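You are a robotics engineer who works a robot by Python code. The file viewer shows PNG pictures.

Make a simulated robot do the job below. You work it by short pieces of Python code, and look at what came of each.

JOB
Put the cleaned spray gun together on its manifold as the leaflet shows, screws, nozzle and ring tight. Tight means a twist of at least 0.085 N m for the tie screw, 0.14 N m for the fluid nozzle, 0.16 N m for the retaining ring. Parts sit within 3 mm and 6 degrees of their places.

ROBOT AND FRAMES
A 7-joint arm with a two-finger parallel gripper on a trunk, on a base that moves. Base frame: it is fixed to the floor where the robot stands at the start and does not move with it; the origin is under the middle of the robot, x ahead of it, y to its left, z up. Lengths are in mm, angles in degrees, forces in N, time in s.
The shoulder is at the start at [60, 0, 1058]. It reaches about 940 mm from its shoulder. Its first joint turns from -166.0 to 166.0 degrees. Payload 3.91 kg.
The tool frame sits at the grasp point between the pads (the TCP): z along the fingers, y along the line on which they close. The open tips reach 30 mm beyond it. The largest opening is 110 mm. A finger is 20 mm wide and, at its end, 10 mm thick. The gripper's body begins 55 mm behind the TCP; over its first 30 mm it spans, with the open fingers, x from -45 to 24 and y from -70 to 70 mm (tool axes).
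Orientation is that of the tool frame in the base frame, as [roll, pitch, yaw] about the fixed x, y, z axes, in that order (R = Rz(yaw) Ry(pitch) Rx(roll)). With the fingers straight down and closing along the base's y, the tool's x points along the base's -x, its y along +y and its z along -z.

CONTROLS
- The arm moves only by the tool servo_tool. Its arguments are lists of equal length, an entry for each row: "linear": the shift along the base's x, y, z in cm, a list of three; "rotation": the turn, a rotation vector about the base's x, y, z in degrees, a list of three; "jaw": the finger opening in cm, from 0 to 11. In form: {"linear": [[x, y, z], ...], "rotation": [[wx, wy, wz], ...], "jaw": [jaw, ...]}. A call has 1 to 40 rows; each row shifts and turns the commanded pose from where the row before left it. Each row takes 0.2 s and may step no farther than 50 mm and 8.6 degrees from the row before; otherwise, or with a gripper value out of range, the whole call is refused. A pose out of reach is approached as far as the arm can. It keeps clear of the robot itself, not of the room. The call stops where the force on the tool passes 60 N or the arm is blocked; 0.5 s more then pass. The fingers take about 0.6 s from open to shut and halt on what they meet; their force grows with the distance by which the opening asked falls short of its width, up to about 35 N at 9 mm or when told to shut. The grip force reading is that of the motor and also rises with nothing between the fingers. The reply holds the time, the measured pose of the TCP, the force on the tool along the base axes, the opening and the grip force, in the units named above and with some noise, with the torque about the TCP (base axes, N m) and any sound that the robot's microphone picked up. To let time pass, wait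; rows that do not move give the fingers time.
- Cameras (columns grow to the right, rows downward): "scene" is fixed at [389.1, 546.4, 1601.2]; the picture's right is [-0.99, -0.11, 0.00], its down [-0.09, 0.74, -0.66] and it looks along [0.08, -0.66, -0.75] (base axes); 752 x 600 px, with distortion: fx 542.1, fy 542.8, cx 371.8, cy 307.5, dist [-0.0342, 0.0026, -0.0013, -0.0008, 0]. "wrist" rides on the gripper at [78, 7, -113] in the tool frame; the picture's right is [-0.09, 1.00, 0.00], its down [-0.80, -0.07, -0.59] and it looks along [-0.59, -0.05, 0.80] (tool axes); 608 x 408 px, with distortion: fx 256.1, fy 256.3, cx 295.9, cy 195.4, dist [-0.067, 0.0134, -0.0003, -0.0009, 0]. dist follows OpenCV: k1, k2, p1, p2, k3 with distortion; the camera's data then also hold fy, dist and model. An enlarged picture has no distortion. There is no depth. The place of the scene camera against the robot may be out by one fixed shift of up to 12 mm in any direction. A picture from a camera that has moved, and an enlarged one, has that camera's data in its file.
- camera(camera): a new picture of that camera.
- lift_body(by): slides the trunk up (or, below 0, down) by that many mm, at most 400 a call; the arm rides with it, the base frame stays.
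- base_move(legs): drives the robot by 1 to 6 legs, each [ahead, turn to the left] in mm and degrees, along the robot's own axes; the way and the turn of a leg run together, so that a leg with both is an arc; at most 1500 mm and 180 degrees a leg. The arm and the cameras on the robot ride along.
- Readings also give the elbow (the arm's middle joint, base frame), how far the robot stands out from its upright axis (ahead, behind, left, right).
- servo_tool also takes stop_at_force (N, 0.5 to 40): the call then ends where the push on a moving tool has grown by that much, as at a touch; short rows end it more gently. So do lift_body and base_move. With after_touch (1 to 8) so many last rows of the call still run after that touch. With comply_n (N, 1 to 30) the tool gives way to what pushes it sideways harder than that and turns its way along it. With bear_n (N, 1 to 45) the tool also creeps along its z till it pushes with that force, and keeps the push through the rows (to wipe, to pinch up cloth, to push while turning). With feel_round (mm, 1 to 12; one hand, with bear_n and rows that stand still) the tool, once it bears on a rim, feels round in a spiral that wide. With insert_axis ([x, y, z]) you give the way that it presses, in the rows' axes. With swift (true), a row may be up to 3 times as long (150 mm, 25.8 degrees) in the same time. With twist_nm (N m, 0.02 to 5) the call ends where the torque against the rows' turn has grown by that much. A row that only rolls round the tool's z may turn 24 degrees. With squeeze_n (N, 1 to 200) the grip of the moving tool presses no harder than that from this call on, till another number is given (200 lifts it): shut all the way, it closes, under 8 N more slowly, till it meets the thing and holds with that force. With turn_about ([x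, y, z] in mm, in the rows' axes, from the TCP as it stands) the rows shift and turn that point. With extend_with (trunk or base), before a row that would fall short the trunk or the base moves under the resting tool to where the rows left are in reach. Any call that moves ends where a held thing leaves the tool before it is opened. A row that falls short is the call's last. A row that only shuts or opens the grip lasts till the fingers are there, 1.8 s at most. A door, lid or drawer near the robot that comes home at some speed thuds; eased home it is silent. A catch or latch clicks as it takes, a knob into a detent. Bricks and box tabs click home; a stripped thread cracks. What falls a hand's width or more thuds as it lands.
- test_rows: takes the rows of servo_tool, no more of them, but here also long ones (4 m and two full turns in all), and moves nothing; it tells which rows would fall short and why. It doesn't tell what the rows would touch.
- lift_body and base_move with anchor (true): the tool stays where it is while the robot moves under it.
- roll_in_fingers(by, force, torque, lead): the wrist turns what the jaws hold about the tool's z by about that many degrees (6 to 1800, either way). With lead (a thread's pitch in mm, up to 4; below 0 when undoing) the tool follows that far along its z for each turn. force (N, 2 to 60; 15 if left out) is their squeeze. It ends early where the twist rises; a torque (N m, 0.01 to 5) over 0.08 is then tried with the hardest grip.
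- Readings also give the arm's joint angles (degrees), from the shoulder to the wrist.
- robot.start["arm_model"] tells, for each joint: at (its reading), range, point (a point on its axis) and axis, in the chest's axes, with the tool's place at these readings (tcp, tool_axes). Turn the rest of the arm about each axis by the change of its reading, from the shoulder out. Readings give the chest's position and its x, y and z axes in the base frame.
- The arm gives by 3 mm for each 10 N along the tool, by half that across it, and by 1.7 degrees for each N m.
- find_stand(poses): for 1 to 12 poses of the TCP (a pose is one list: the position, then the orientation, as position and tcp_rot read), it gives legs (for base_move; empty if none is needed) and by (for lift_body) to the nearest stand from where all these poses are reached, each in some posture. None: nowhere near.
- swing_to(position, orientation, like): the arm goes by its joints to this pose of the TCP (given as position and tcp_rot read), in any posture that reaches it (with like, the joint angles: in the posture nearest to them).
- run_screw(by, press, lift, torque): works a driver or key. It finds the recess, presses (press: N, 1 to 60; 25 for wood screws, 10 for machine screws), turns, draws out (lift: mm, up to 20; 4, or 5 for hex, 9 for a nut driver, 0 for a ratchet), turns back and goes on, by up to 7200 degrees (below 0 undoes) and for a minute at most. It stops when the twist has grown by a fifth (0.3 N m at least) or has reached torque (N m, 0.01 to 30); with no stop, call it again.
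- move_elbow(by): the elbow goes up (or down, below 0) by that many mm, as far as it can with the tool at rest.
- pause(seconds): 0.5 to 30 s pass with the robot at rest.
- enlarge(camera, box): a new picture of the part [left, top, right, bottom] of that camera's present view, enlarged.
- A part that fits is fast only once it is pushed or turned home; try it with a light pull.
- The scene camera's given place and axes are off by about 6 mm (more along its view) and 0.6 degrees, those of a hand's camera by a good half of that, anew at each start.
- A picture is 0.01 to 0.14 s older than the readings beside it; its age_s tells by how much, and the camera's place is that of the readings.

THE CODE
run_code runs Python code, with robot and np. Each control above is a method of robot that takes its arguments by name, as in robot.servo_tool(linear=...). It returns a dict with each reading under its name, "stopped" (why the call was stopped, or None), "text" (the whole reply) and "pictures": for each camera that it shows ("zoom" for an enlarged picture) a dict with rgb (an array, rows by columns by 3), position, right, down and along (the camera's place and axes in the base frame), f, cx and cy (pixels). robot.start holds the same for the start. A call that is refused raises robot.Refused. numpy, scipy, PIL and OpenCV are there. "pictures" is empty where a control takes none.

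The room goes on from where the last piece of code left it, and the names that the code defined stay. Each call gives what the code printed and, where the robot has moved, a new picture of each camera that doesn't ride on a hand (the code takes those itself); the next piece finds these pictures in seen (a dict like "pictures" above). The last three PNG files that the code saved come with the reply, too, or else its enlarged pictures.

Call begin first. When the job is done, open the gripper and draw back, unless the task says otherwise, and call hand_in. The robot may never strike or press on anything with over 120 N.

Request:
begin()

```text
The code runs in /workdir/runs/start0.
clock: 0.0
position: [209.8, -270.0, 1148.1]
tcp_rot: [-179.9, 0.1, 179.9]
force: [-0.5, -0.4, 0.2]
ft_torque: [0.01, -0.04, -0.01]
width: 110.3
gripper_force: 0.1
joint angles: [23.3, -12.9, -32.0, 120.7, -7.2, 70.4, -52.1]
elbow: [3.3, 4.2, 1434.4]
trunk travel left (down, up): [-503.0, 107.0]
robot x, y, heading: [2.1, -1.3, -0.0]
stands out: [264.0, 250.0, 258.0, 340.0]
chest position: [-0.5, -0.7, 1058.1]
chest axes: [[1.0, 0.0, 0.0], [0.0, 1.0, 0.0], [0.0, 0.0, 1.0]]
at 0 s; pictures: scene
```

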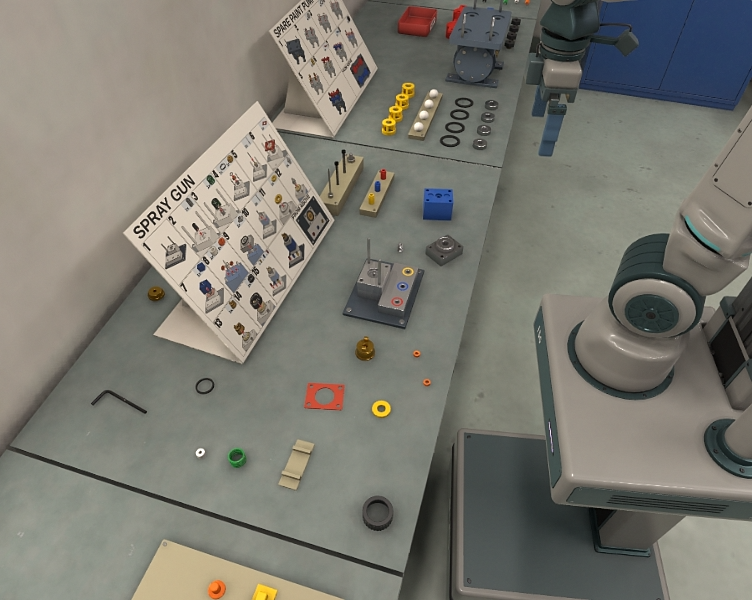

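```python
import numpy as np, cv2
from PIL import Image
print(robot.start.keys())
print(robot.start['arm_model'])
print({k:(v if k!='rgb' else v.shape) for k,v in robot.start['pictures']['scene'].items()})
r=robot.enlarge(camera='scene',box=[115,95,345,365])
Image.fromarray(r['pictures']['zoom']['rgb']).save('a.png')
print({k:(v if k!='rgb' else v.shape) for k,v in r['pictures']['zoom'].items()})
r=robot.enlarge(camera='scene',box=[300,130,480,340])
Image.fromarray(r['pictures']['zoom']['rgb']).save('b.png')
r=robot.enlarge(camera='scene',box=[70,320,460,550])
Image.fromarray(r['pictures']['zoom']['rgb']).save('c.png')
```

```text
dict_keys(['stopped', 'text', 'clock', 'position', 'tcp_rot', 'force', 'ft_torque', 'width', 'gripper_force', 'joint angles', 'elbow', 'trunk travel left (down, up)', 'robot x, y, heading', 'stands out', 'chest position', 'chest axes', 'pictures', 'arm_model'])
{'at': [23.26, -12.89, -31.95, 120.74, -7.2, 70.39, -52.13], 'range': [[-164.0, 164.0], [-84.0, 118.0], [-147.0, 147.0], [2.0, 147.0], [-164.0, 164.0], [-115.0, 115.0], [-172.0, 172.0]], 'point': [[60.0, 0.0, -159.9], [60.0, 0.0, 0.1], [36.7, 10.0, 111.2], [3.0, 2.7, 377.6], [71.7, -93.4, 375.4], [209.3, -270.4, 295.5], [209.3, -270.4, 225.5]], 'axis': [[0.0, 0.0, -1.0], [0.395, 0.9187, 0.0], [-0.2049, 0.0881, 0.9748], [0.8091, 0.5757, 0.118], [0.5782, -0.7437, -0.3356], [0.7895, 0.6138, -0.0001], [-0.0001, 0.0, -1.0]], 'slides': [False, False, False, False, False, False, False], 'tcp': [209.3, -270.4, 90.5], 'tool_axes': [[-1.0, 0.0, 0.0001], [0.0, 1.0, 0.0], [-0.0001, 0.0, -1.0]]}
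{'position': array([ 389.1,  546.4, 1601.2]), 'right': array([-0.9935, -0.1136,  0.    ]), 'down': array([-0.0851,  0.7439, -0.6628]), 'along': array([ 0.0753, -0.6585, -0.7488]), 'f': 542.1, 'cx': 371.8, 'cy': 307.5, 'fy': 542.8, 'dist': array([-0.0342,  0.0026, -0.0013, -0.0008,  0.    ]), 'model': 'radial', 'age_s': 0.087, 'rgb': (600, 752, 3)}
{'position': array([ 389.1,  546.4, 1601.2]), 'right': array([-0.9935, -0.1136,  0.    ]), 'down': array([-0.0851,  0.7439, -0.6628]), 'along': array([ 0.0753, -0.6585, -0.7488]), 'f': 1192.4, 'cx': 690.8, 'cy': 471.3, 'age_s': 0.087, 'rgb': (599, 752, 3)}
at 0 s; pictures: a.png, b.png, c.png
```

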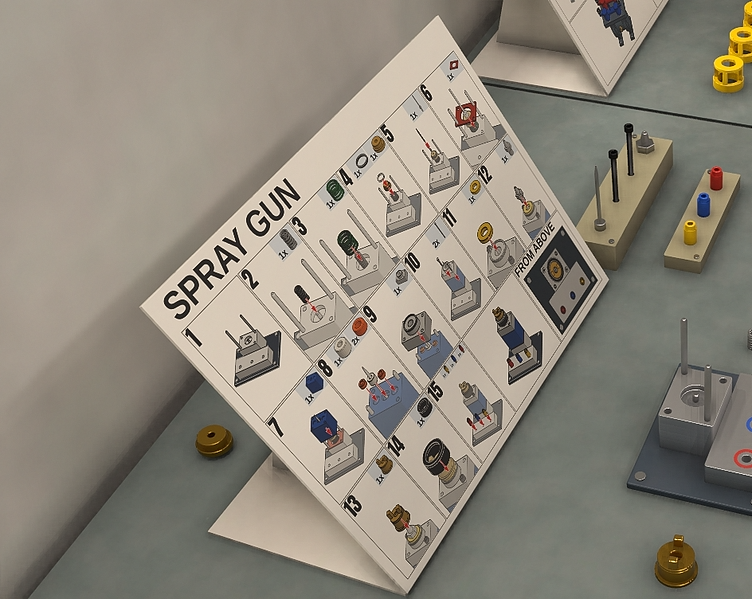

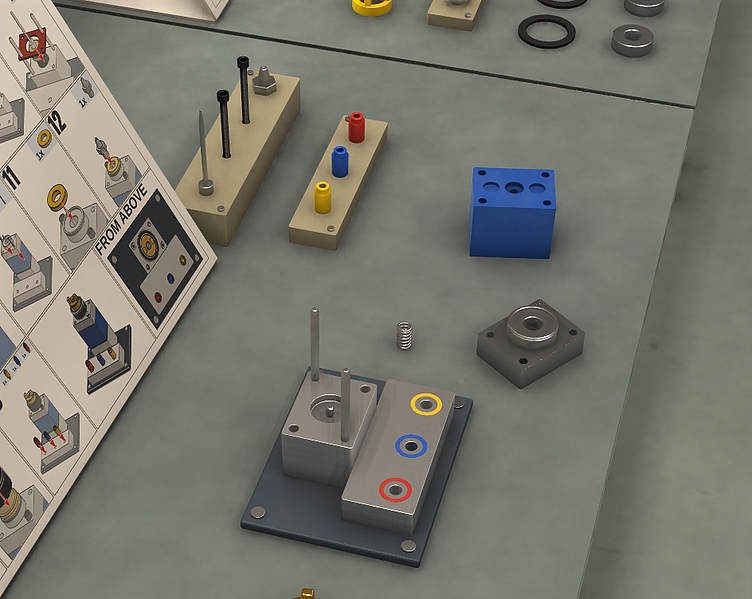

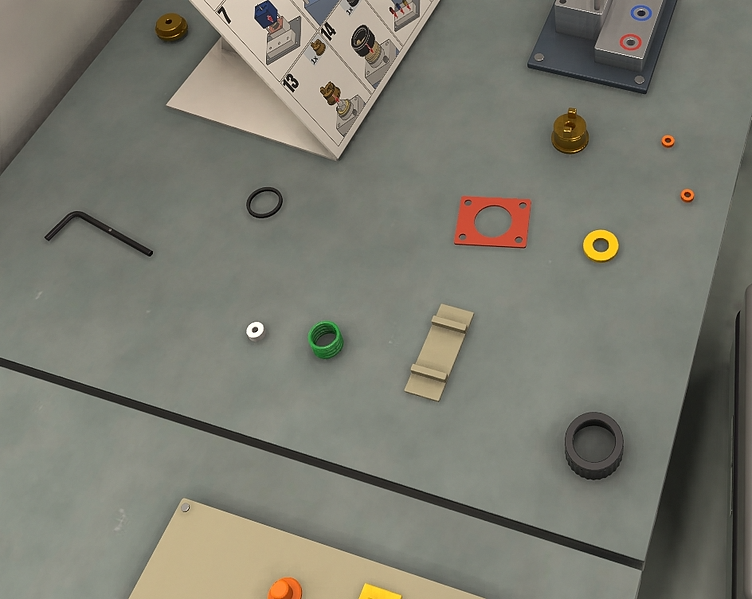

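```python
from scipy.spatial.transform import Rotation as Rot
def ray(p,u,v):
    if 'dist' in p and p['dist'] is not None:
        K=np.array([[p['f'],0,p['cx']],[0,p.get('fy',p['f']),p['cy']],[0,0,1]])
        x,y=cv2.undistortPoints(np.array([[[u,v]]],float),K,np.array(p['dist'],float))[0,0]
    else:
        x=(u-p['cx'])/p['f']; y=(v-p['cy'])/p.get('fy',p['f'])
    d=np.array(p['along'])+x*np.array(p['right'])+y*np.array(p['down'])
    return np.array(p['position'],float),d/np.linalg.norm(d)
def onz(p,u,v,z):
    o,d=ray(p,u,v); return o+d*(z-o[2])/d[2]
def proj(p,P):
    P=np.atleast_2d(np.array(P,float))-np.array(p['position'])
    c=np.stack([P@np.array(p['right']),P@np.array(p['down']),P@np.array(p['along'])],1)
    x=c[:,0]/c[:,2]; y=c[:,1]/c[:,2]
    if 'dist' in p and p['dist'] is not None:
        k1,k2,p1,p2,k3=p['dist']; r2=x*x+y*y; s=1+k1*r2+k2*r2*r2+k3*r2**3
        x,y=x*s+2*p1*x*y+p2*(r2+2*x*x), y*s+p1*(r2+2*y*y)+2*p2*x*y
    return np.stack([p['f']*x+p['cx'],p.get('fy',p['f'])*y+p['cy']],1)
def tri(obs):
    A=np.zeros((3,3));b=np.zeros(3);rs=[]
    for p,u,v in obs:
        o,d=ray(p,u,v);M=np.eye(3)-np.outer(d,d);A+=M;b+=M@o;rs.append((o,M))
    X=np.linalg.solve(A,b)
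    return X,[round(float(np.linalg.norm(M@(X-o))),2) for o,M in rs]
def save(p,n): Image.fromarray(p['rgb'] if isinstance(p,dict) else p).save(n)
S0=robot.start['pictures']['scene']
# leaflet corners in scene picture
cor=np.array([[123,233],[259,101],[336,219],[244,364]],float)
def und(p,pts): return np.array([ray(p,*q)[1] for q in pts])
dirs=und(S0,cor)
W,H=2400,1650
def rect_tiles():
    acc=np.zeros((H,W,3),np.uint8)
    best=np.full((H,W),1e9)
    for box in [[115,170,240,270],[190,95,315,195],[190,160,315,260],[150,240,275,340],[220,170,345,270],[200,240,325,340],[180,275,305,375]]:
        z=robot.enlarge(camera='scene',box=box)['pictures']['zoom']
        q=proj(z,S0['position']+dirs*1000)
        M=cv2.getPerspectiveTransform(np.float32([[0,0],[W,0],[W,H],[0,H]]),np.float32(q))
        im=cv2.warpPerspective(z['rgb'],M,(W,H),flags=cv2.INTER_CUBIC|cv2.WARP_INVERSE_MAP)
        h,w=z['rgb'].shape[:2]
        yy,xx=np.mgrid[0:h,0:w]
        d=np.maximum(abs(xx-w/2)/w,abs(yy-h/2)/h).astype(np.float32)
        dd=cv2.warpPerspective(d,M,(W,H),flags=cv2.WARP_INVERSE_MAP,borderValue=1e10)
        m=dd<best; acc[m]=im[m]; best[m]=dd[m]
    return acc
L=rect_tiles()
save(cv2.resize(L,(1600,1100),interpolation=cv2.INTER_AREA),'a.png')
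```

```text
at 0 s; pictures: a.png
```

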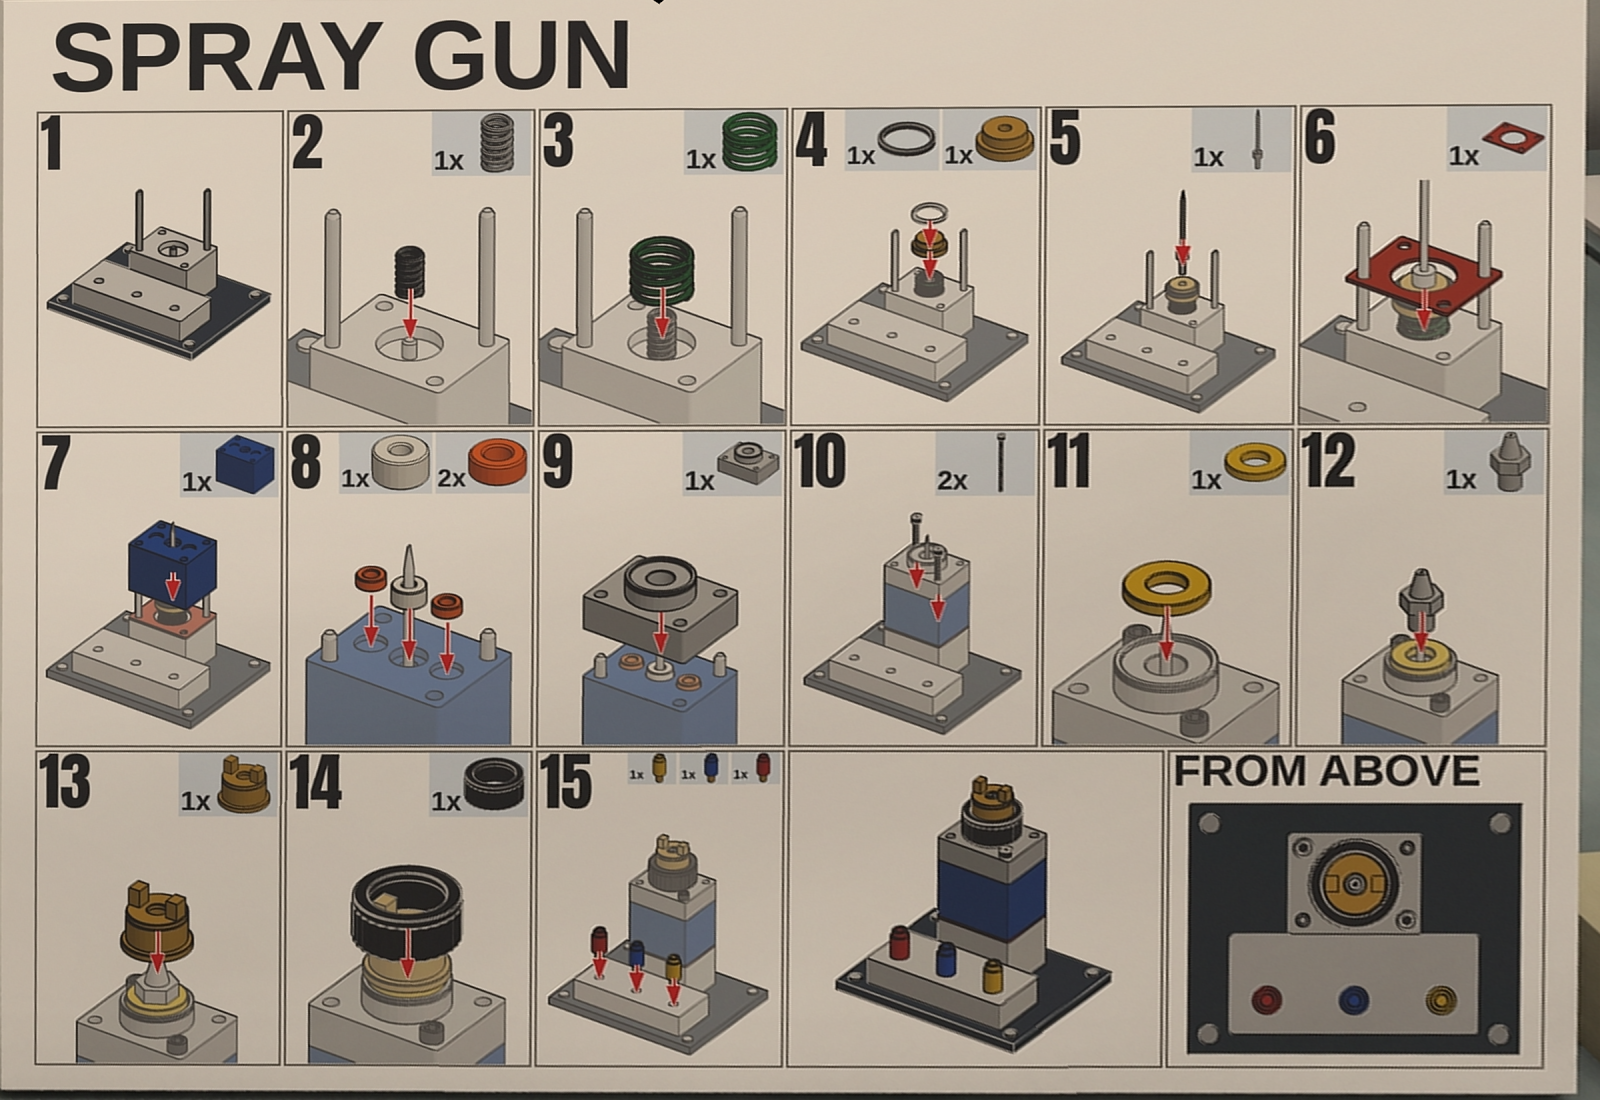

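```python
save(L[150:1130,40:1200],'a.png'); save(L[150:1130,1180:2350],'b.png'); save(L[1110:1620,40:2350],'c.png')
```

```text
at 0 s; pictures: a.png, b.png
```

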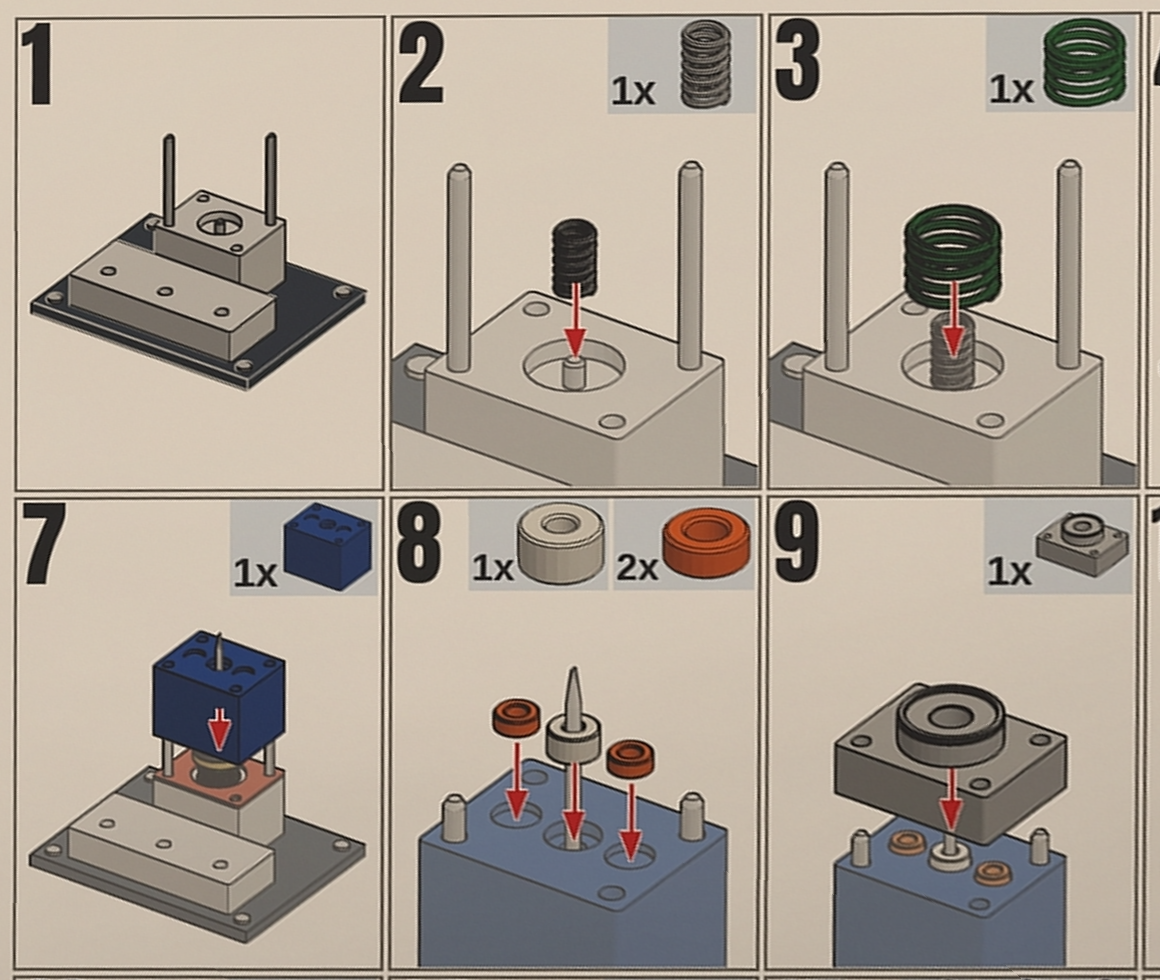

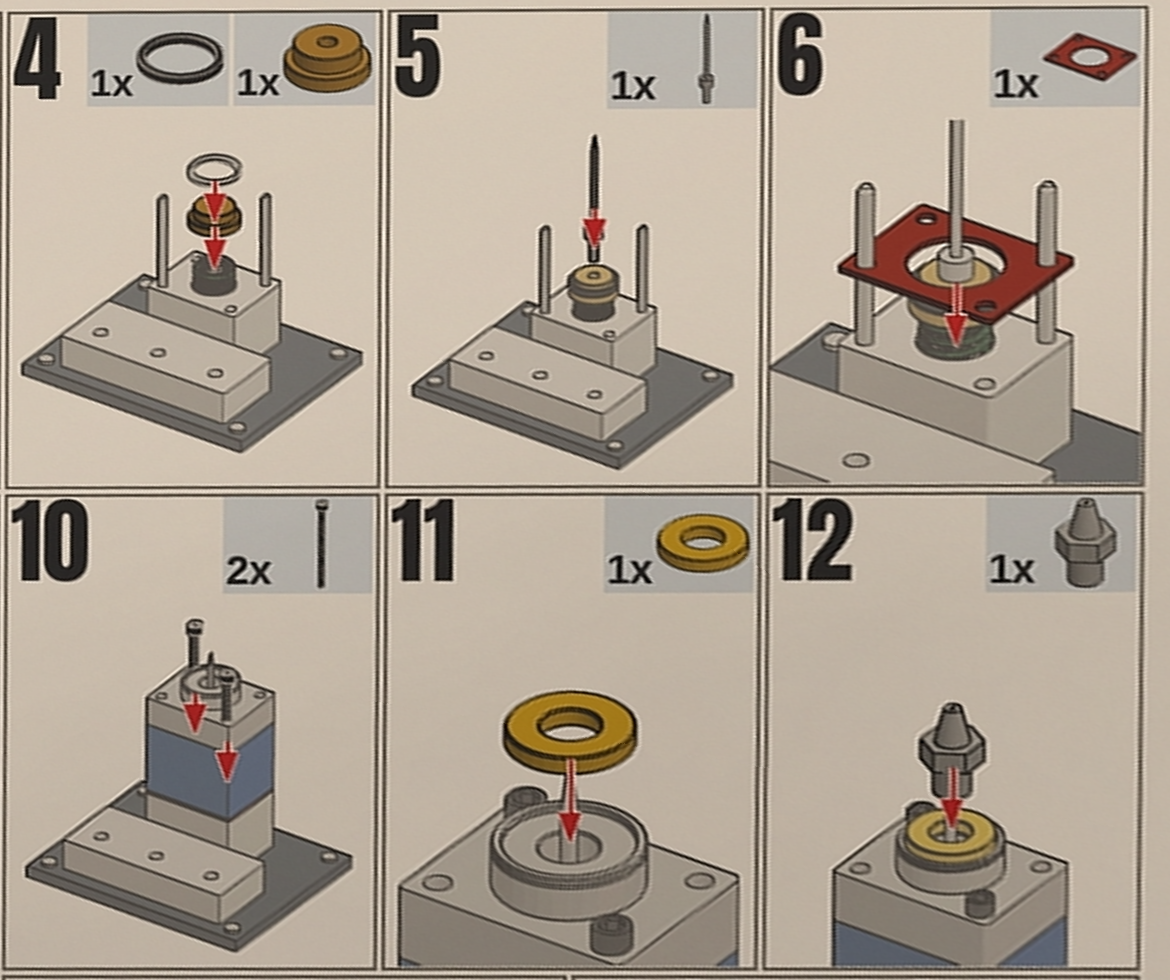

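```python
Z=[]
for n,b in zip('abc',[[325,230,450,330],[305,135,430,235],[380,175,505,275]]):
    z=robot.enlarge(camera='scene',box=b)['pictures']['zoom'];Z.append(z);save(z,n+'.png')
```

```text
at 0 s; pictures: a.png, b.png, c.png
```

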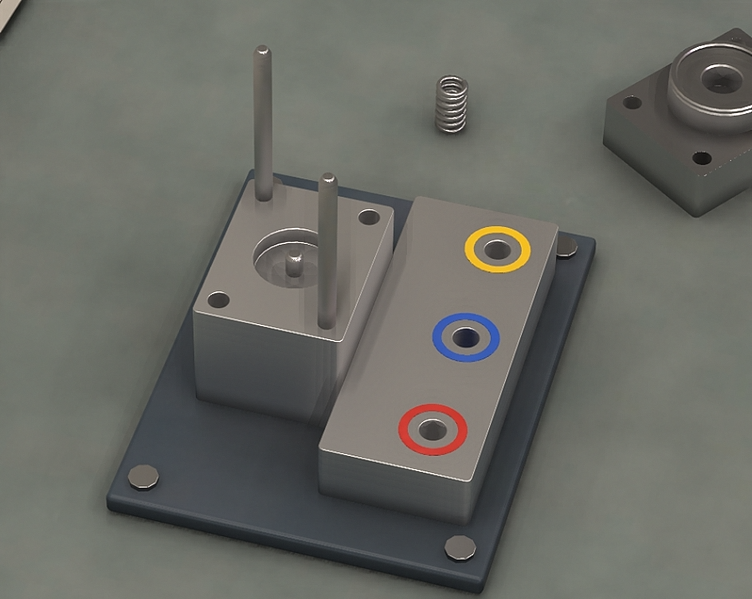

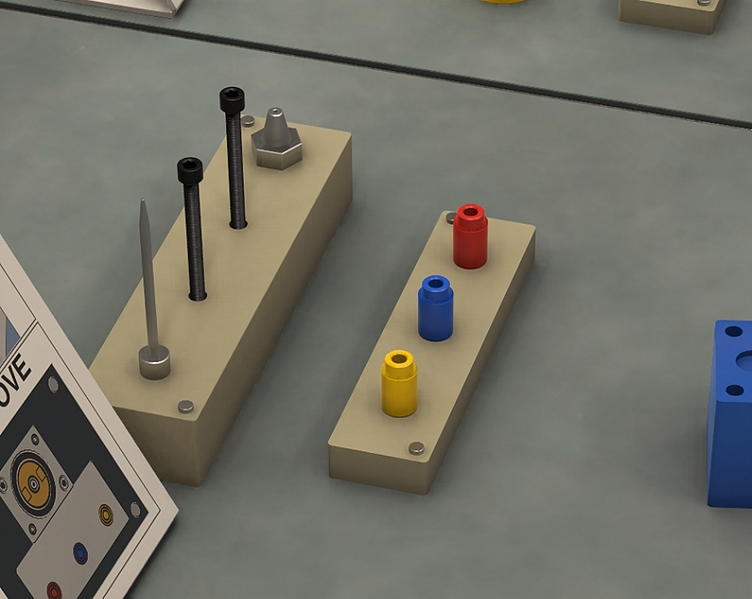

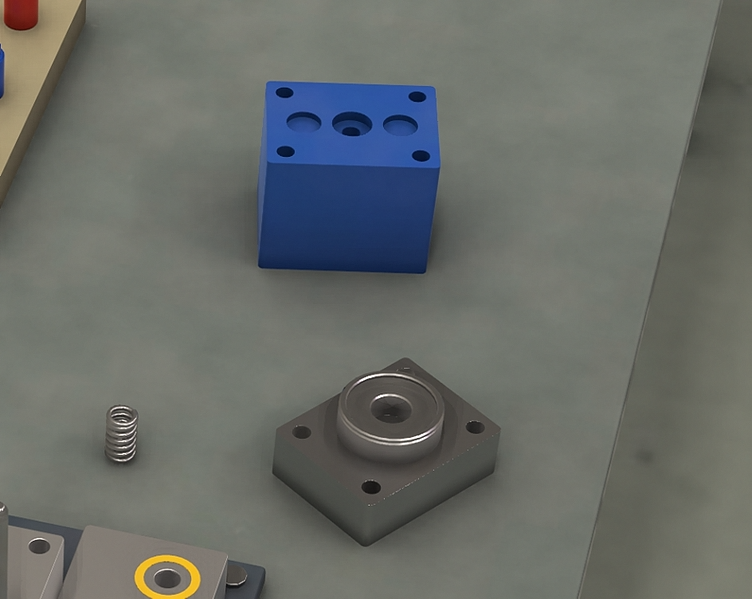

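```python
for n,b in zip('ab',[[315,325,440,425],[180,420,305,520]]):
    z=robot.enlarge(camera='scene',box=b)['pictures']['zoom'];Z.append(z);save(z,n+'.png')
save(cv2.resize(L[1110:1620,40:2350],None,fx=0.75,fy=0.75,interpolation=cv2.INTER_AREA),'c.png')
```

```text
at 0 s; pictures: a.png, b.png, c.png
```

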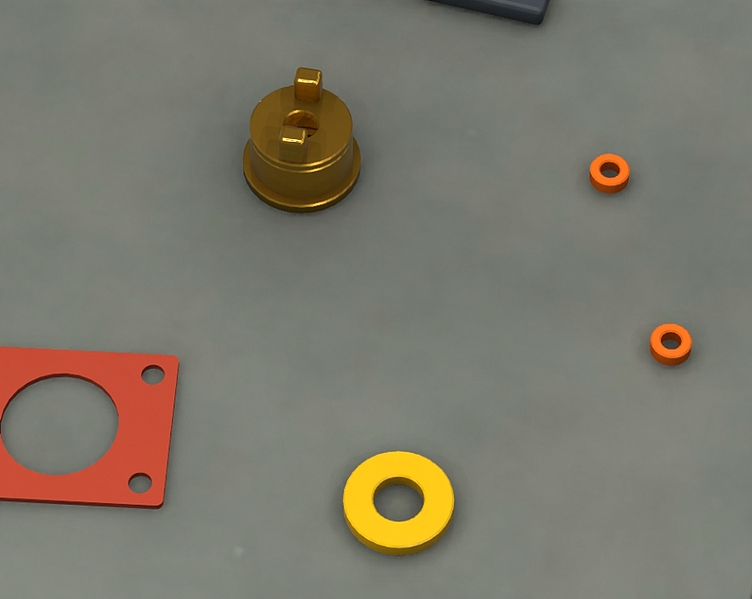

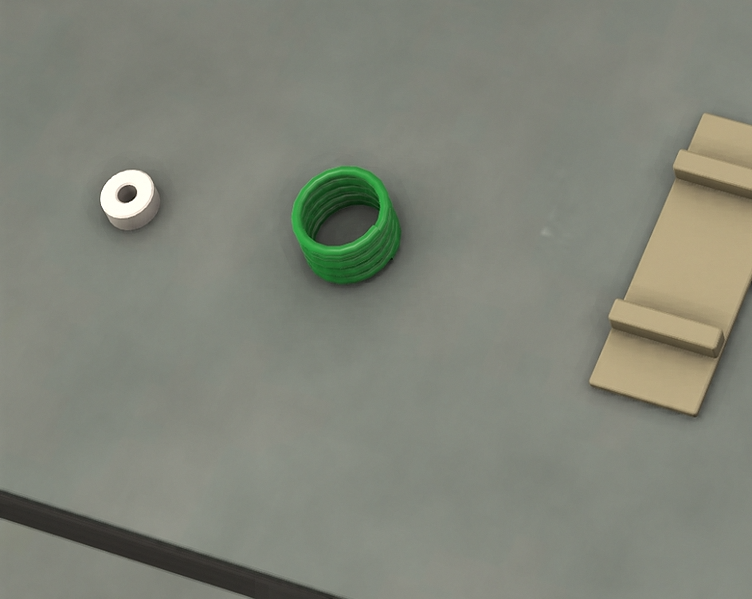

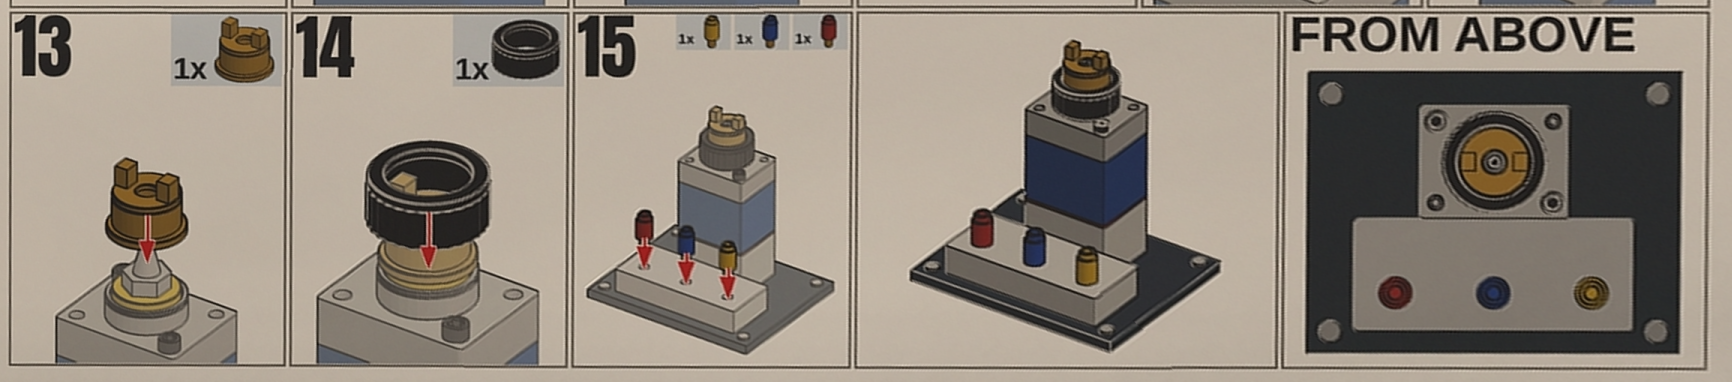

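```python
for n,b in zip('ab',[[85,335,225,435],[290,440,415,540]]):
    z=robot.enlarge(camera='scene',box=b)['pictures']['zoom'];Z.append(z);save(z,n+'.png')
r=robot.camera(camera='wrist');w=r['pictures']['wrist'];save(w,'c.png');print({k:(v if k!='rgb' else v.shape) for k,v in w.items()}); print(r['text'])
```

```text
{'position': array([ 129.6, -262.7, 1262.2]), 'right': array([ 0.0888,  0.996 , -0.0014]), 'down': array([ 0.8015, -0.0707,  0.5938]), 'along': array([ 0.5913, -0.0538, -0.8046]), 'f': 256.1, 'cx': 295.9, 'cy': 195.4, 'fy': 256.3, 'dist': array([-0.067 ,  0.0134, -0.0003, -0.0009,  0.    ]), 'model': 'radial', 'age_s': 0.074, 'rgb': (408, 608, 3)}
taken
at 0 s; pictures: a.png, b.png, c.png
```

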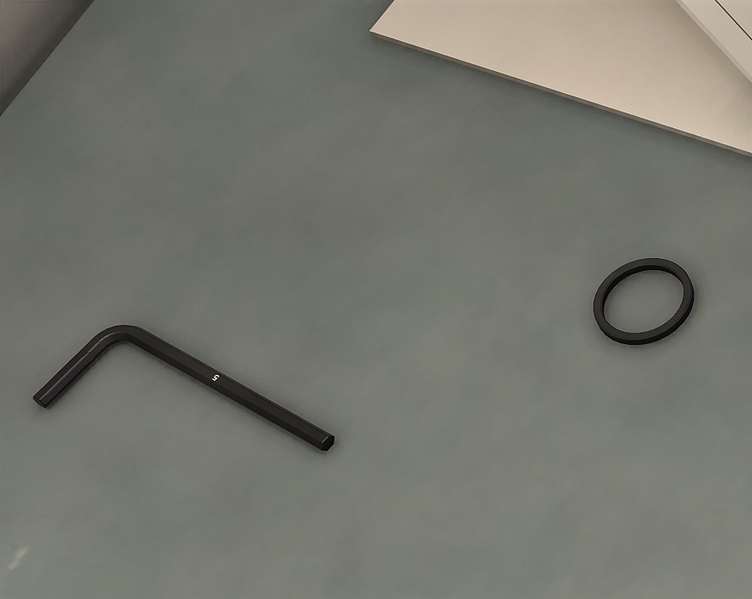

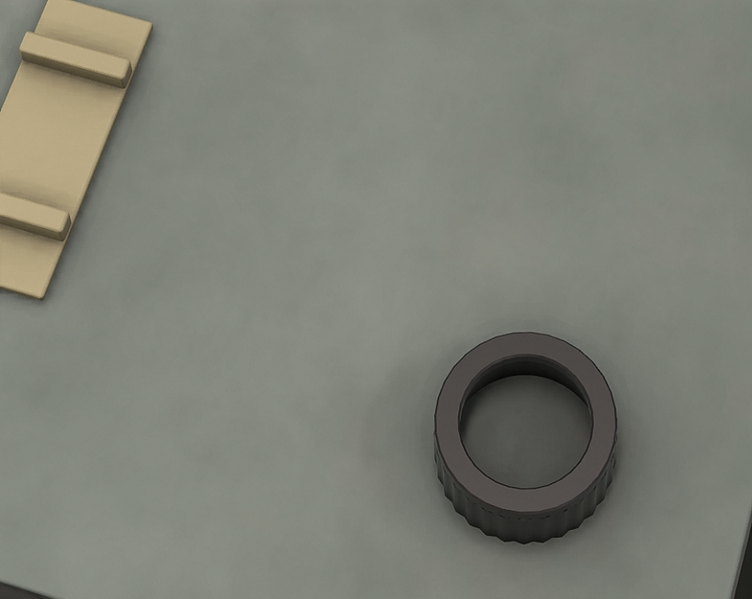

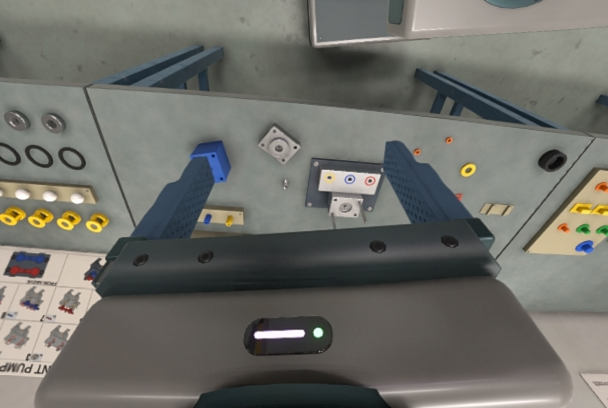

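```python
for a,b in [((407.5,271.5),(329,178)),((402.5,286),(349,179)),((397.5,301),(370,181)),((381,408),(468,170)),((417,353),(417,151)),((427,382),(449,140))]:
    print(tri([(S0,*a),(w,*b)]))
```

```text
(array([ 404.5284405 , -223.50320866,  841.1255205 ]), [1.64, 1.64])
(array([ 411.33837691, -184.08295039,  839.58700053]), [1.71, 1.71])
(array([ 417.9911029 , -142.52856768,  841.39800067]), [1.31, 1.31])
(array([427.43052451,  73.00021498, 810.96315278]), [0.32, 0.32])
(array([373.86882358, -46.51892901, 812.85823686]), [0.88, 0.88])
(array([353.89289712,  13.00072662, 812.36732427]), [0.27, 0.27])
at 0 s; pictures: none, as the robot has not moved
```

```python
TZ=808
pts={'manifold':((373.5,273),TZ+42),'spring':((400.5,248),TZ+10),'head':((444,243),TZ+22),'body':((438,195),TZ+42),'cap':((365,346),TZ+20),'o1':((417,353),TZ+4),'o2':((427,382),TZ+4),'yel':((381,408),TZ+4),'gasket':((324.5,396),TZ),'green':((236,456),TZ+15),'white':((200,452),TZ+6),'oring':((205,386),TZ+2),'piston':((156,291),TZ+12),'ring':((378,510),TZ+16),'keybend':((107,391),TZ+2),'keyend':((146,412),TZ+2),'keyshort':((93,404),TZ+2),'rest':((297,465),TZ),'needle':((330.5,196),TZ+35),'s1':((338,184),TZ+30),'s2':((344.5,172),TZ+30),'nozzle':((351,160),TZ+35),'fy':((371.5,199),TZ+25),'fb':((377.5,187),TZ+25),'fr':((383,175),TZ+25),
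'leafBL':((244,364),TZ),'leafBR':((336,219),TZ),'leafback':((153,334),TZ),'edge1':((406,560),TZ),'edge2':((501,168),TZ),'wall1':((8,449),TZ),'wall2':((150,268),TZ)}
for k,(uv,z) in pts.items(): print(k,onz(S0,*uv,z).round(0))
# leaflet top corners
BL=onz(S0,244,364,TZ);BR=onz(S0,336,219,TZ);e=(BR-BL)/np.linalg.norm(BR-BL)
for uv,B in [((123,233),BL),((259,101),BR)]:
    o,d=ray(S0,*uv);t=((B-o)@e)/(d@e);print(o+t*d)
```

```text
manifold [ 472. -204.  850.]
spring [ 426. -318.  818.]
head [ 335. -331.  830.]
body [ 354. -470.  850.]
cap [468. -41. 828.]
o1 [375. -48. 812.]
o2 [354.  13. 812.]
yel [428.  73. 812.]
gasket [526.  59. 808.]
green [641. 191. 823.]
white [703. 187. 814.]
oring [735.  64. 810.]
piston [ 898. -135.  820.]
ring [414. 250. 824.]
keybend [901.  94. 810.]
keyend [818. 126. 810.]
keyshort [914. 122. 810.]
rest [547. 188. 808.]
needle [ 598. -447.  843.]
s1 [ 589. -501.  838.]
s2 [ 581. -551.  838.]
nozzle [ 571. -596.  843.]
fy [ 505. -460.  833.]
fb [ 496. -507.  833.]
fr [ 488. -557.  833.]
leafBL [681.   9. 808.]
leafBR [ 581. -410.  808.]
leafback [870. -38. 808.]
edge1 [368. 310. 808.]
edge2 [ 196. -658.  808.]
wall1 [1016.  218.  808.]
wall2 [ 944. -208.  808.]
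[ 830.53682499  -26.60051999 1069.58517784]
[ 729.51570029 -445.36477225 1066.4491227 ]
at 0 s; pictures: none, as the robot has not moved
```

```python
print(r.keys())
for i in range(4):
    r=robot.pause(seconds=0.5); print(r['position'],r['tcp_rot'],r['force'],r['ft_torque'],r['joint angles'])
print(r['text'])
for P in [[898,-135,840,180,0,180],[898,-135,840,180,0,0],[880,100,840,180,0,180],[735,64,840,180,0,180],[571,-596,880,180,0,180],[472,-204,1000,180,0,180]]:
    print(P,robot.find_stand(poses=[P])['text'])
```

```text
dict_keys(['stopped', 'text', 'taken', 'pictures'])
[209.7, -270.1, 1148.1] [-179.9, 0.1, 179.9] [-0.6, -0.6, -0.8] [-0.01, 0.0, -0.01] [23.3, -12.9, -32.0, 120.7, -7.2, 70.4, -52.1]
[209.8, -270.0, 1148.1] [-179.9, 0.1, 179.9] [0.0, -0.3, 0.6] [0.0, 0.01, -0.01] [23.3, -12.9, -32.0, 120.7, -7.2, 70.4, -52.1]
[209.8, -270.0, 1148.1] [-179.9, 0.1, 179.9] [-1.0, 0.3, -0.3] [0.01, -0.02, -0.02] [23.3, -12.9, -32.0, 120.7, -7.2, 70.4, -52.1]
[209.8, -270.0, 1148.1] [-179.9, 0.1, 179.9] [-0.5, -0.2, -0.4] [-0.02, 0.0, 0.02] [23.3, -12.9, -32.0, 120.7, -7.2, 70.4, -52.1]
clock: 2.0
position: [209.8, -270.0, 1148.1]
tcp_rot: [-179.9, 0.1, 179.9]
force: [-0.5, -0.2, -0.4]
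mean force: [-0.23, 0.02, 0.29]
ft_torque: [-0.02, 0.0, 0.02]
width: 110.3
gripper_force: 0.1
joint angles: [23.3, -12.9, -32.0, 120.7, -7.2, 70.4, -52.1]
elbow: [3.3, 4.2, 1434.4]
trunk travel left (down, up): [-503.0, 107.0]
robot x, y, heading: [2.1, -1.3, -0.0]
stands out: [264.0, 250.0, 258.0, 340.0]
chest position: [-0.5, -0.7, 1058.1]
chest axes: [[1.0, 0.0, 0.0], [0.0, 1.0, 0.0], [0.0, 0.0, 1.0]]
[898, -135, 840, 180, 0, 180] legs: [[300.0, 0.0]]
by: 100.0
[898, -135, 840, 180, 0, 0] legs: [[300.0, 0.0]]
by: 100.0
[880, 100, 840, 180, 0, 180] legs: [[300.0, 0.0]]
by: 100.0
[735, 64, 840, 180, 0, 180] legs: [[150.0, 0.0]]
by: 100.0
[571, -596, 880, 180, 0, 180] legs: [[0.0, -45.0], [212.1, 0.0], [0.0, 45.0]]
by: 100.0
[472, -204, 1000, 180, 0, 180] legs: []
by: 0.0
at 2 s; pictures: scene
```

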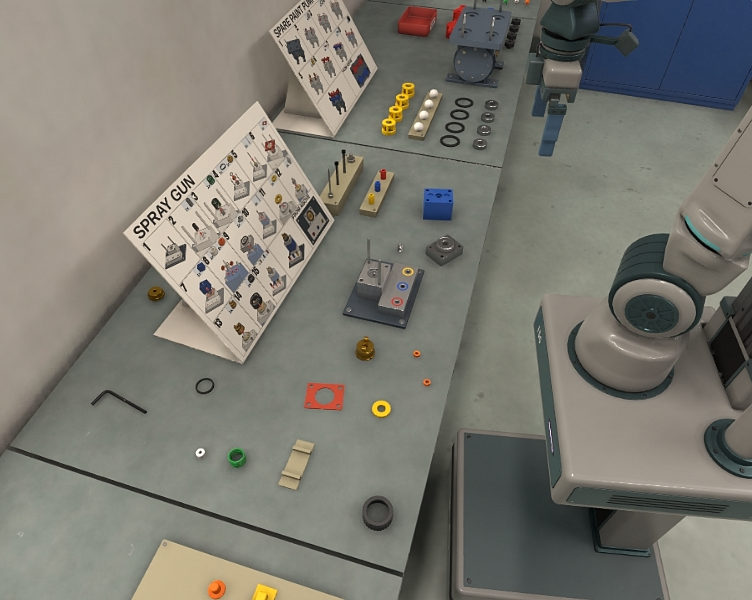

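```python
R0=np.array([[-1,0,0],[0,1,0],[0,0,-1.]])
def Rz(a): return Rot.from_euler('z',a,degrees=True).as_matrix()
def Ry(a): return Rot.from_euler('y',a,degrees=True).as_matrix()
def Rx(a): return Rot.from_euler('x',a,degrees=True).as_matrix()
def Rd(psi): return Rz(psi)@R0
def rpy(R): return Rot.from_matrix(R).as_euler('xyz',degrees=True)
class ST: pass
st=ST(); st.r=r; st.jaw=110.
def upd(r):
    if 'position' in r:
        st.r=r; st.P=np.array(r['position'],float); st.R=Rot.from_euler('xyz',r['tcp_rot'],degrees=True).as_matrix()
    return r
upd(r)
def brief(r=None):
    r=r or st.r
    s=f"t={r['clock']} P={r['position']} rot={r['tcp_rot']} F={r.get('mean force',r['force'])} T={r['ft_torque']} w={r['width']} g={r['gripper_force']} J={r['joint angles']}"
    known={'clock','position','tcp_rot','force','ft_torque','width','gripper_force','joint angles','elbow','trunk travel left (down, up)','robot x, y, heading','stands out','chest position','chest axes','mean force'}
    ex=[l for l in r['text'].split('\n') if l.split(':')[0] not in known]
    print(s,('STOP:'+str(r['stopped'])) if r['stopped'] else '',ex if ex else '')
def rows(dP,rv,step=30,rstep=7,n=None,ease=False):
    dP=np.array(dP,float);rv=np.array(rv,float)
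    if n is None: n=max(1,int(np.ceil(max(np.linalg.norm(dP)/step,np.linalg.norm(rv)/rstep))))
    return [list(dP/n/10)]*n,[list(rv/n)]*n
def rel(dP=(0,0,0),rv=(0,0,0),jaw=None,step=30,rstep=7,hold=0,**kw):
    if jaw is not None: st.jaw=jaw
    l,w_=rows(dP,rv,step,rstep)
    l=l+[[0,0,0]]*hold; w_=w_+[[0,0,0]]*hold
    for i in range(0,len(l),40):
        r=upd(robot.servo_tool(linear=l[i:i+40],rotation=w_[i:i+40],jaw=[st.jaw/10]*len(l[i:i+40]),**kw))
        if r['stopped']: break
    return r
def delta(P,R):
    dP=np.zeros(3) if P is None else np.array(P,float)-st.P
    rv=np.zeros(3) if R is None else Rot.from_matrix(R@st.R.T).as_rotvec(degrees=True)
    return dP,rv
def test(P,R=None):
    dP,rv=delta(P,R); l,w_=rows(dP,rv,45,8)
    return robot.test_rows(linear=l,rotation=w_,jaw=[st.jaw/10]*len(l))['text']
print(test([450,-204,1050],Rd(-10)))
dP,rv=delta([450,-204,1050],Rd(-10))
r=rel(dP,rv);brief(); print(r['pictures'].keys())
r=upd(robot.pause(seconds=0.5));brief()
w=robot.camera(camera='wrist')['pictures']['wrist'];save(w,'a.png')
```

```text
every row is in reach
t=4.3 P=[446.3, -205.0, 1050.0] rot=[180.0, -0.2, 169.9] F=[0.5, 0.0, -0.6] T=[0.01, -0.01, -0.01] w=110.3 g=0.2 J=[11.7, 14.3, -18.8, 110.1, 5.5, 56.7, -22.9]  ["joints allow a turn about the tool's z of: [250.0, -160.0]"]
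dict_keys([])
t=4.8 P=[446.0, -205.2, 1050.0] rot=[179.9, -0.2, 169.9] F=[-0.3, -0.12, 0.0] T=[0.01, 0.0, -0.01] w=110.3 g=0.1 J=[11.7, 14.2, -18.8, 110.2, 5.6, 56.6, -23.0]
at 5 s; pictures: scene, a.png
```

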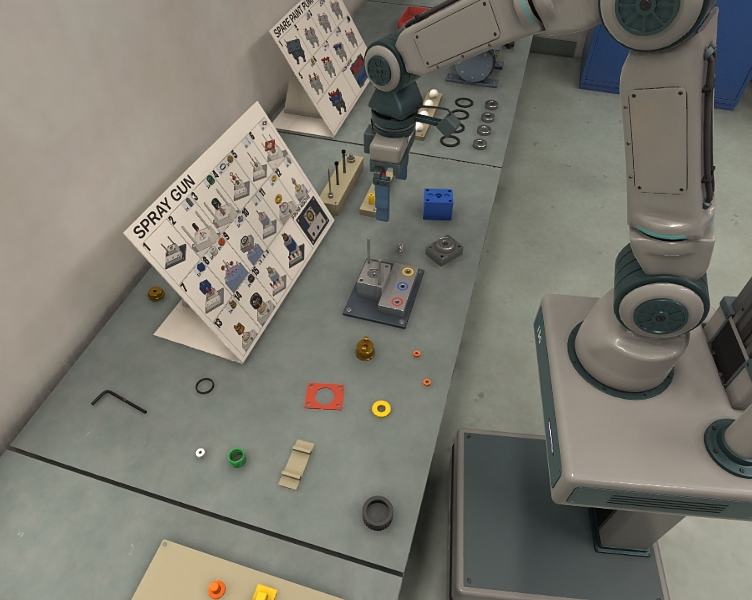

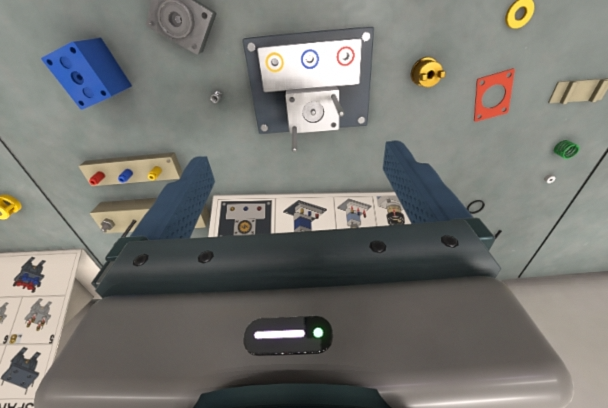

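```python
for i in range(4):
    dP,rv=delta([450,-204,1050],Rd(-10)); r=rel(dP,rv);print(dP.round(2),end=' ');brief()
print(r['chest position'],r['robot x, y, heading'],r['chest axes'])
for d in [(0,0,0),(0,0,0),(1,0,0),(1,0,0),(-1,0,0),(-1,0,0),(0,.5,0),(0,.5,0),(0,-.5,0),(0,-.5,0),(0,0,-1),(0,0,1)]:
    r=rel(d);print(d,r['position'],r['tcp_rot'],r['clock'])
```

```text
[4.  1.2 0. ] t=5.3 P=[452.3, -204.1, 1049.6] rot=[179.9, -0.2, 169.9] F=[0.4, -0.4, -0.1] T=[0.01, 0.01, 0.0] w=110.3 g=0.1 J=[11.6, 14.8, -18.7, 109.4, 5.7, 56.9, -22.8]  ["joints allow a turn about the tool's z of: [250.0, -160.0]"]
[-2.3  0.1  0.4] t=5.8 P=[449.3, -202.0, 1051.8] rot=[-179.7, 0.4, 170.4] F=[0.6, -0.6, 0.9] T=[-0.02, 0.01, 0.01] w=110.3 g=0.1 J=[11.4, 14.2, -18.6, 110.1, 5.4, 56.0, -23.0]  ["joints allow a turn about the tool's z of: [250.0, -160.0]"]
[ 0.7 -2.  -1.8] t=6.3 P=[451.7, -204.5, 1048.3] rot=[179.8, -0.2, 170.0] F=[0.3, 0.5, 0.2] T=[-0.02, 0.02, 0.07] w=110.3 g=0.1 J=[11.7, 15.0, -18.7, 109.4, 5.8, 56.7, -23.0]  ["joints allow a turn about the tool's z of: [250.0, -160.0]"]
[-1.7  0.5  1.7] t=6.8 P=[450.5, -205.9, 1050.4] rot=[179.8, -0.2, 170.0] F=[0.5, -0.4, -0.4] T=[0.0, 0.01, 0.03] w=110.3 g=0.1 J=[11.7, 14.8, -18.7, 109.5, 5.7, 56.8, -23.0]  ["joints allow a turn about the tool's z of: [250.0, -160.0]"]
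[-0.5, -0.7, 1058.1] [2.1, -1.3, -0.0] [[1.0, 0.0, 0.0], [0.0, 1.0, -0.0001], [0.0, 0.0001, 1.0]]
(0, 0, 0) [450.4, -206.0, 1050.5] [179.8, -0.2, 170.0] 7.1
(0, 0, 0) [450.5, -206.0, 1050.5] [179.8, -0.2, 170.0] 7.4
(1, 0, 0) [450.5, -206.0, 1050.5] [179.8, -0.2, 170.0] 7.7
(1, 0, 0) [452.3, -205.3, 1049.7] [179.8, -0.2, 170.0] 8.2
(-1, 0, 0) [450.4, -204.9, 1051.1] [179.8, -0.2, 170.0] 8.8
(-1, 0, 0) [450.6, -204.0, 1050.3] [179.8, -0.2, 170.0] 9.2
(0, 0.5, 0) [451.3, -204.1, 1050.0] [179.8, -0.2, 170.0] 9.7
(0, 0.5, 0) [449.9, -203.2, 1050.5] [179.8, -0.2, 170.0] 10.1
(0, -0.5, 0) [450.0, -203.3, 1050.5] [179.8, -0.2, 170.0] 10.4
(0, -0.5, 0) [451.6, -205.0, 1051.1] [179.8, -0.2, 170.0] 10.9
(0, 0, -1) [451.6, -205.1, 1051.1] [179.8, -0.2, 170.0] 11.2
(0, 0, 1) [451.6, -205.0, 1051.1] [179.8, -0.2, 170.0] 11.5
at 12 s; pictures: scene
```

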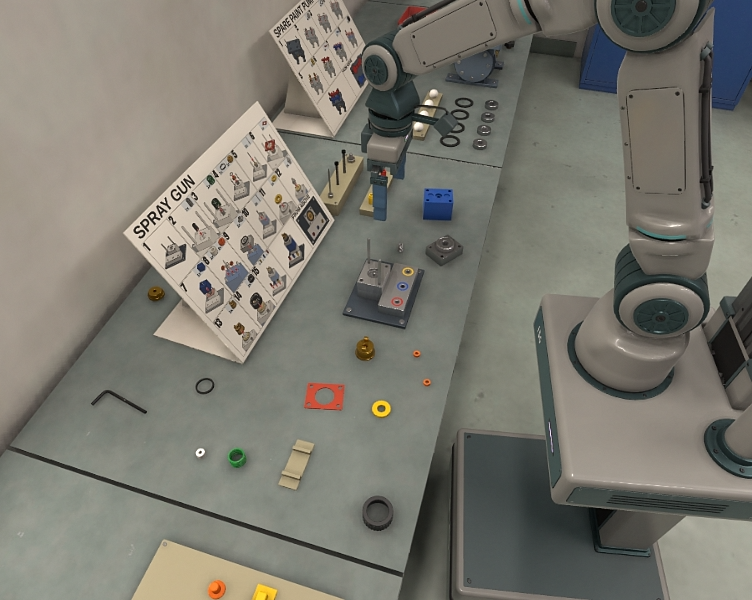

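```python
for i in range(4):
    r=upd(robot.pause(seconds=1));print('pause',r['position'],r['tcp_rot'],r['joint angles'])
r=rel(hold=8);print('hold',r['position'],r['tcp_rot'],r['joint angles'])
c=np.zeros(3)
for d in [(0,0,-1)]*8+[(0,0,1)]*8:
    c+=d;r=rel(d,hold=2);print(c,r['position'],r['tcp_rot'],r['joint angles'],r['clock'])
```

```text
pause [451.6, -205.0, 1051.1] [179.8, -0.2, 170.0] [11.7, 14.8, -18.7, 109.4, 5.7, 56.9, -22.9]
pause [451.6, -205.0, 1051.1] [179.8, -0.2, 170.0] [11.7, 14.8, -18.7, 109.4, 5.7, 56.9, -22.9]
pause [451.6, -205.0, 1051.1] [179.8, -0.2, 170.0] [11.7, 14.8, -18.7, 109.4, 5.7, 56.9, -22.9]
pause [451.6, -205.0, 1051.1] [179.8, -0.2, 170.0] [11.7, 14.8, -18.7, 109.4, 5.7, 56.9, -22.9]
hold [451.6, -205.0, 1051.1] [179.8, -0.2, 170.0] [11.7, 14.8, -18.7, 109.4, 5.7, 56.9, -22.9]
[ 0.  0. -1.] [451.6, -205.2, 1049.7] [179.8, -0.2, 170.0] [11.7, 14.8, -18.7, 109.5, 5.7, 56.8, -23.0] 18.1
[ 0.  0. -2.] [451.1, -205.2, 1049.2] [179.8, -0.2, 170.0] [11.7, 14.9, -18.7, 109.5, 5.8, 56.7, -22.9] 18.9
[ 0.  0. -3.] [450.9, -205.7, 1047.9] [179.8, -0.2, 170.0] [11.9, 15.1, -18.7, 109.5, 5.9, 56.6, -23.1] 19.5
[ 0.  0. -4.] [451.0, -205.6, 1046.1] [179.8, -0.2, 170.0] [11.9, 15.1, -18.7, 109.7, 5.9, 56.3, -23.2] 20.2
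[ 0.  0. -5.] [450.8, -204.7, 1045.7] [179.8, -0.2, 170.0] [11.8, 15.1, -18.6, 109.9, 5.9, 56.1, -23.1] 20.9
[ 0.  0. -6.] [449.8, -206.0, 1045.2] [179.8, -0.2, 170.0] [11.9, 15.3, -18.7, 109.9, 5.9, 56.0, -23.3] 21.6
[ 0.  0. -7.] [449.2, -204.6, 1044.5] [179.8, -0.2, 170.0] [11.9, 15.2, -18.6, 110.1, 5.9, 55.8, -23.2] 22.4
[ 0.  0. -8.] [449.7, -206.2, 1043.1] [179.8, -0.2, 170.0] [11.9, 15.3, -18.6, 110.1, 6.0, 55.7, -23.3] 23.1
[ 0.  0. -7.] [450.3, -204.9, 1043.9] [179.8, -0.2, 170.0] [11.9, 15.2, -18.6, 110.1, 5.9, 55.8, -23.2] 23.8
[ 0.  0. -6.] [451.5, -205.3, 1044.6] [179.8, -0.2, 170.0] [11.8, 15.2, -18.6, 109.8, 5.9, 56.1, -23.1] 24.5
[ 0.  0. -5.] [449.6, -205.1, 1047.1] [179.8, -0.2, 170.0] [11.9, 15.1, -18.6, 109.9, 5.8, 56.2, -23.1] 25.2
[ 0.  0. -4.] [452.0, -205.3, 1047.9] [179.8, -0.2, 170.0] [11.8, 15.1, -18.6, 109.6, 5.8, 56.4, -23.0] 25.9
[ 0.  0. -3.] [450.9, -205.6, 1048.1] [179.8, -0.2, 170.0] [11.8, 14.9, -18.7, 109.7, 5.8, 56.5, -23.1] 26.6
[ 0.  0. -2.] [450.3, -205.2, 1050.4] [179.8, -0.2, 170.0] [11.8, 14.8, -18.7, 109.6, 5.7, 56.6, -23.0] 27.3
[ 0.  0. -1.] [450.1, -205.0, 1050.2] [179.8, -0.2, 170.0] [11.8, 14.8, -18.7, 109.6, 5.7, 56.8, -23.0] 28.0
[0. 0. 0.] [448.4, -205.6, 1051.0] [179.8, -0.2, 170.0] [11.8, 14.6, -18.7, 109.6, 5.6, 56.9, -23.0] 28.7
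at 29 s; pictures: scene
```

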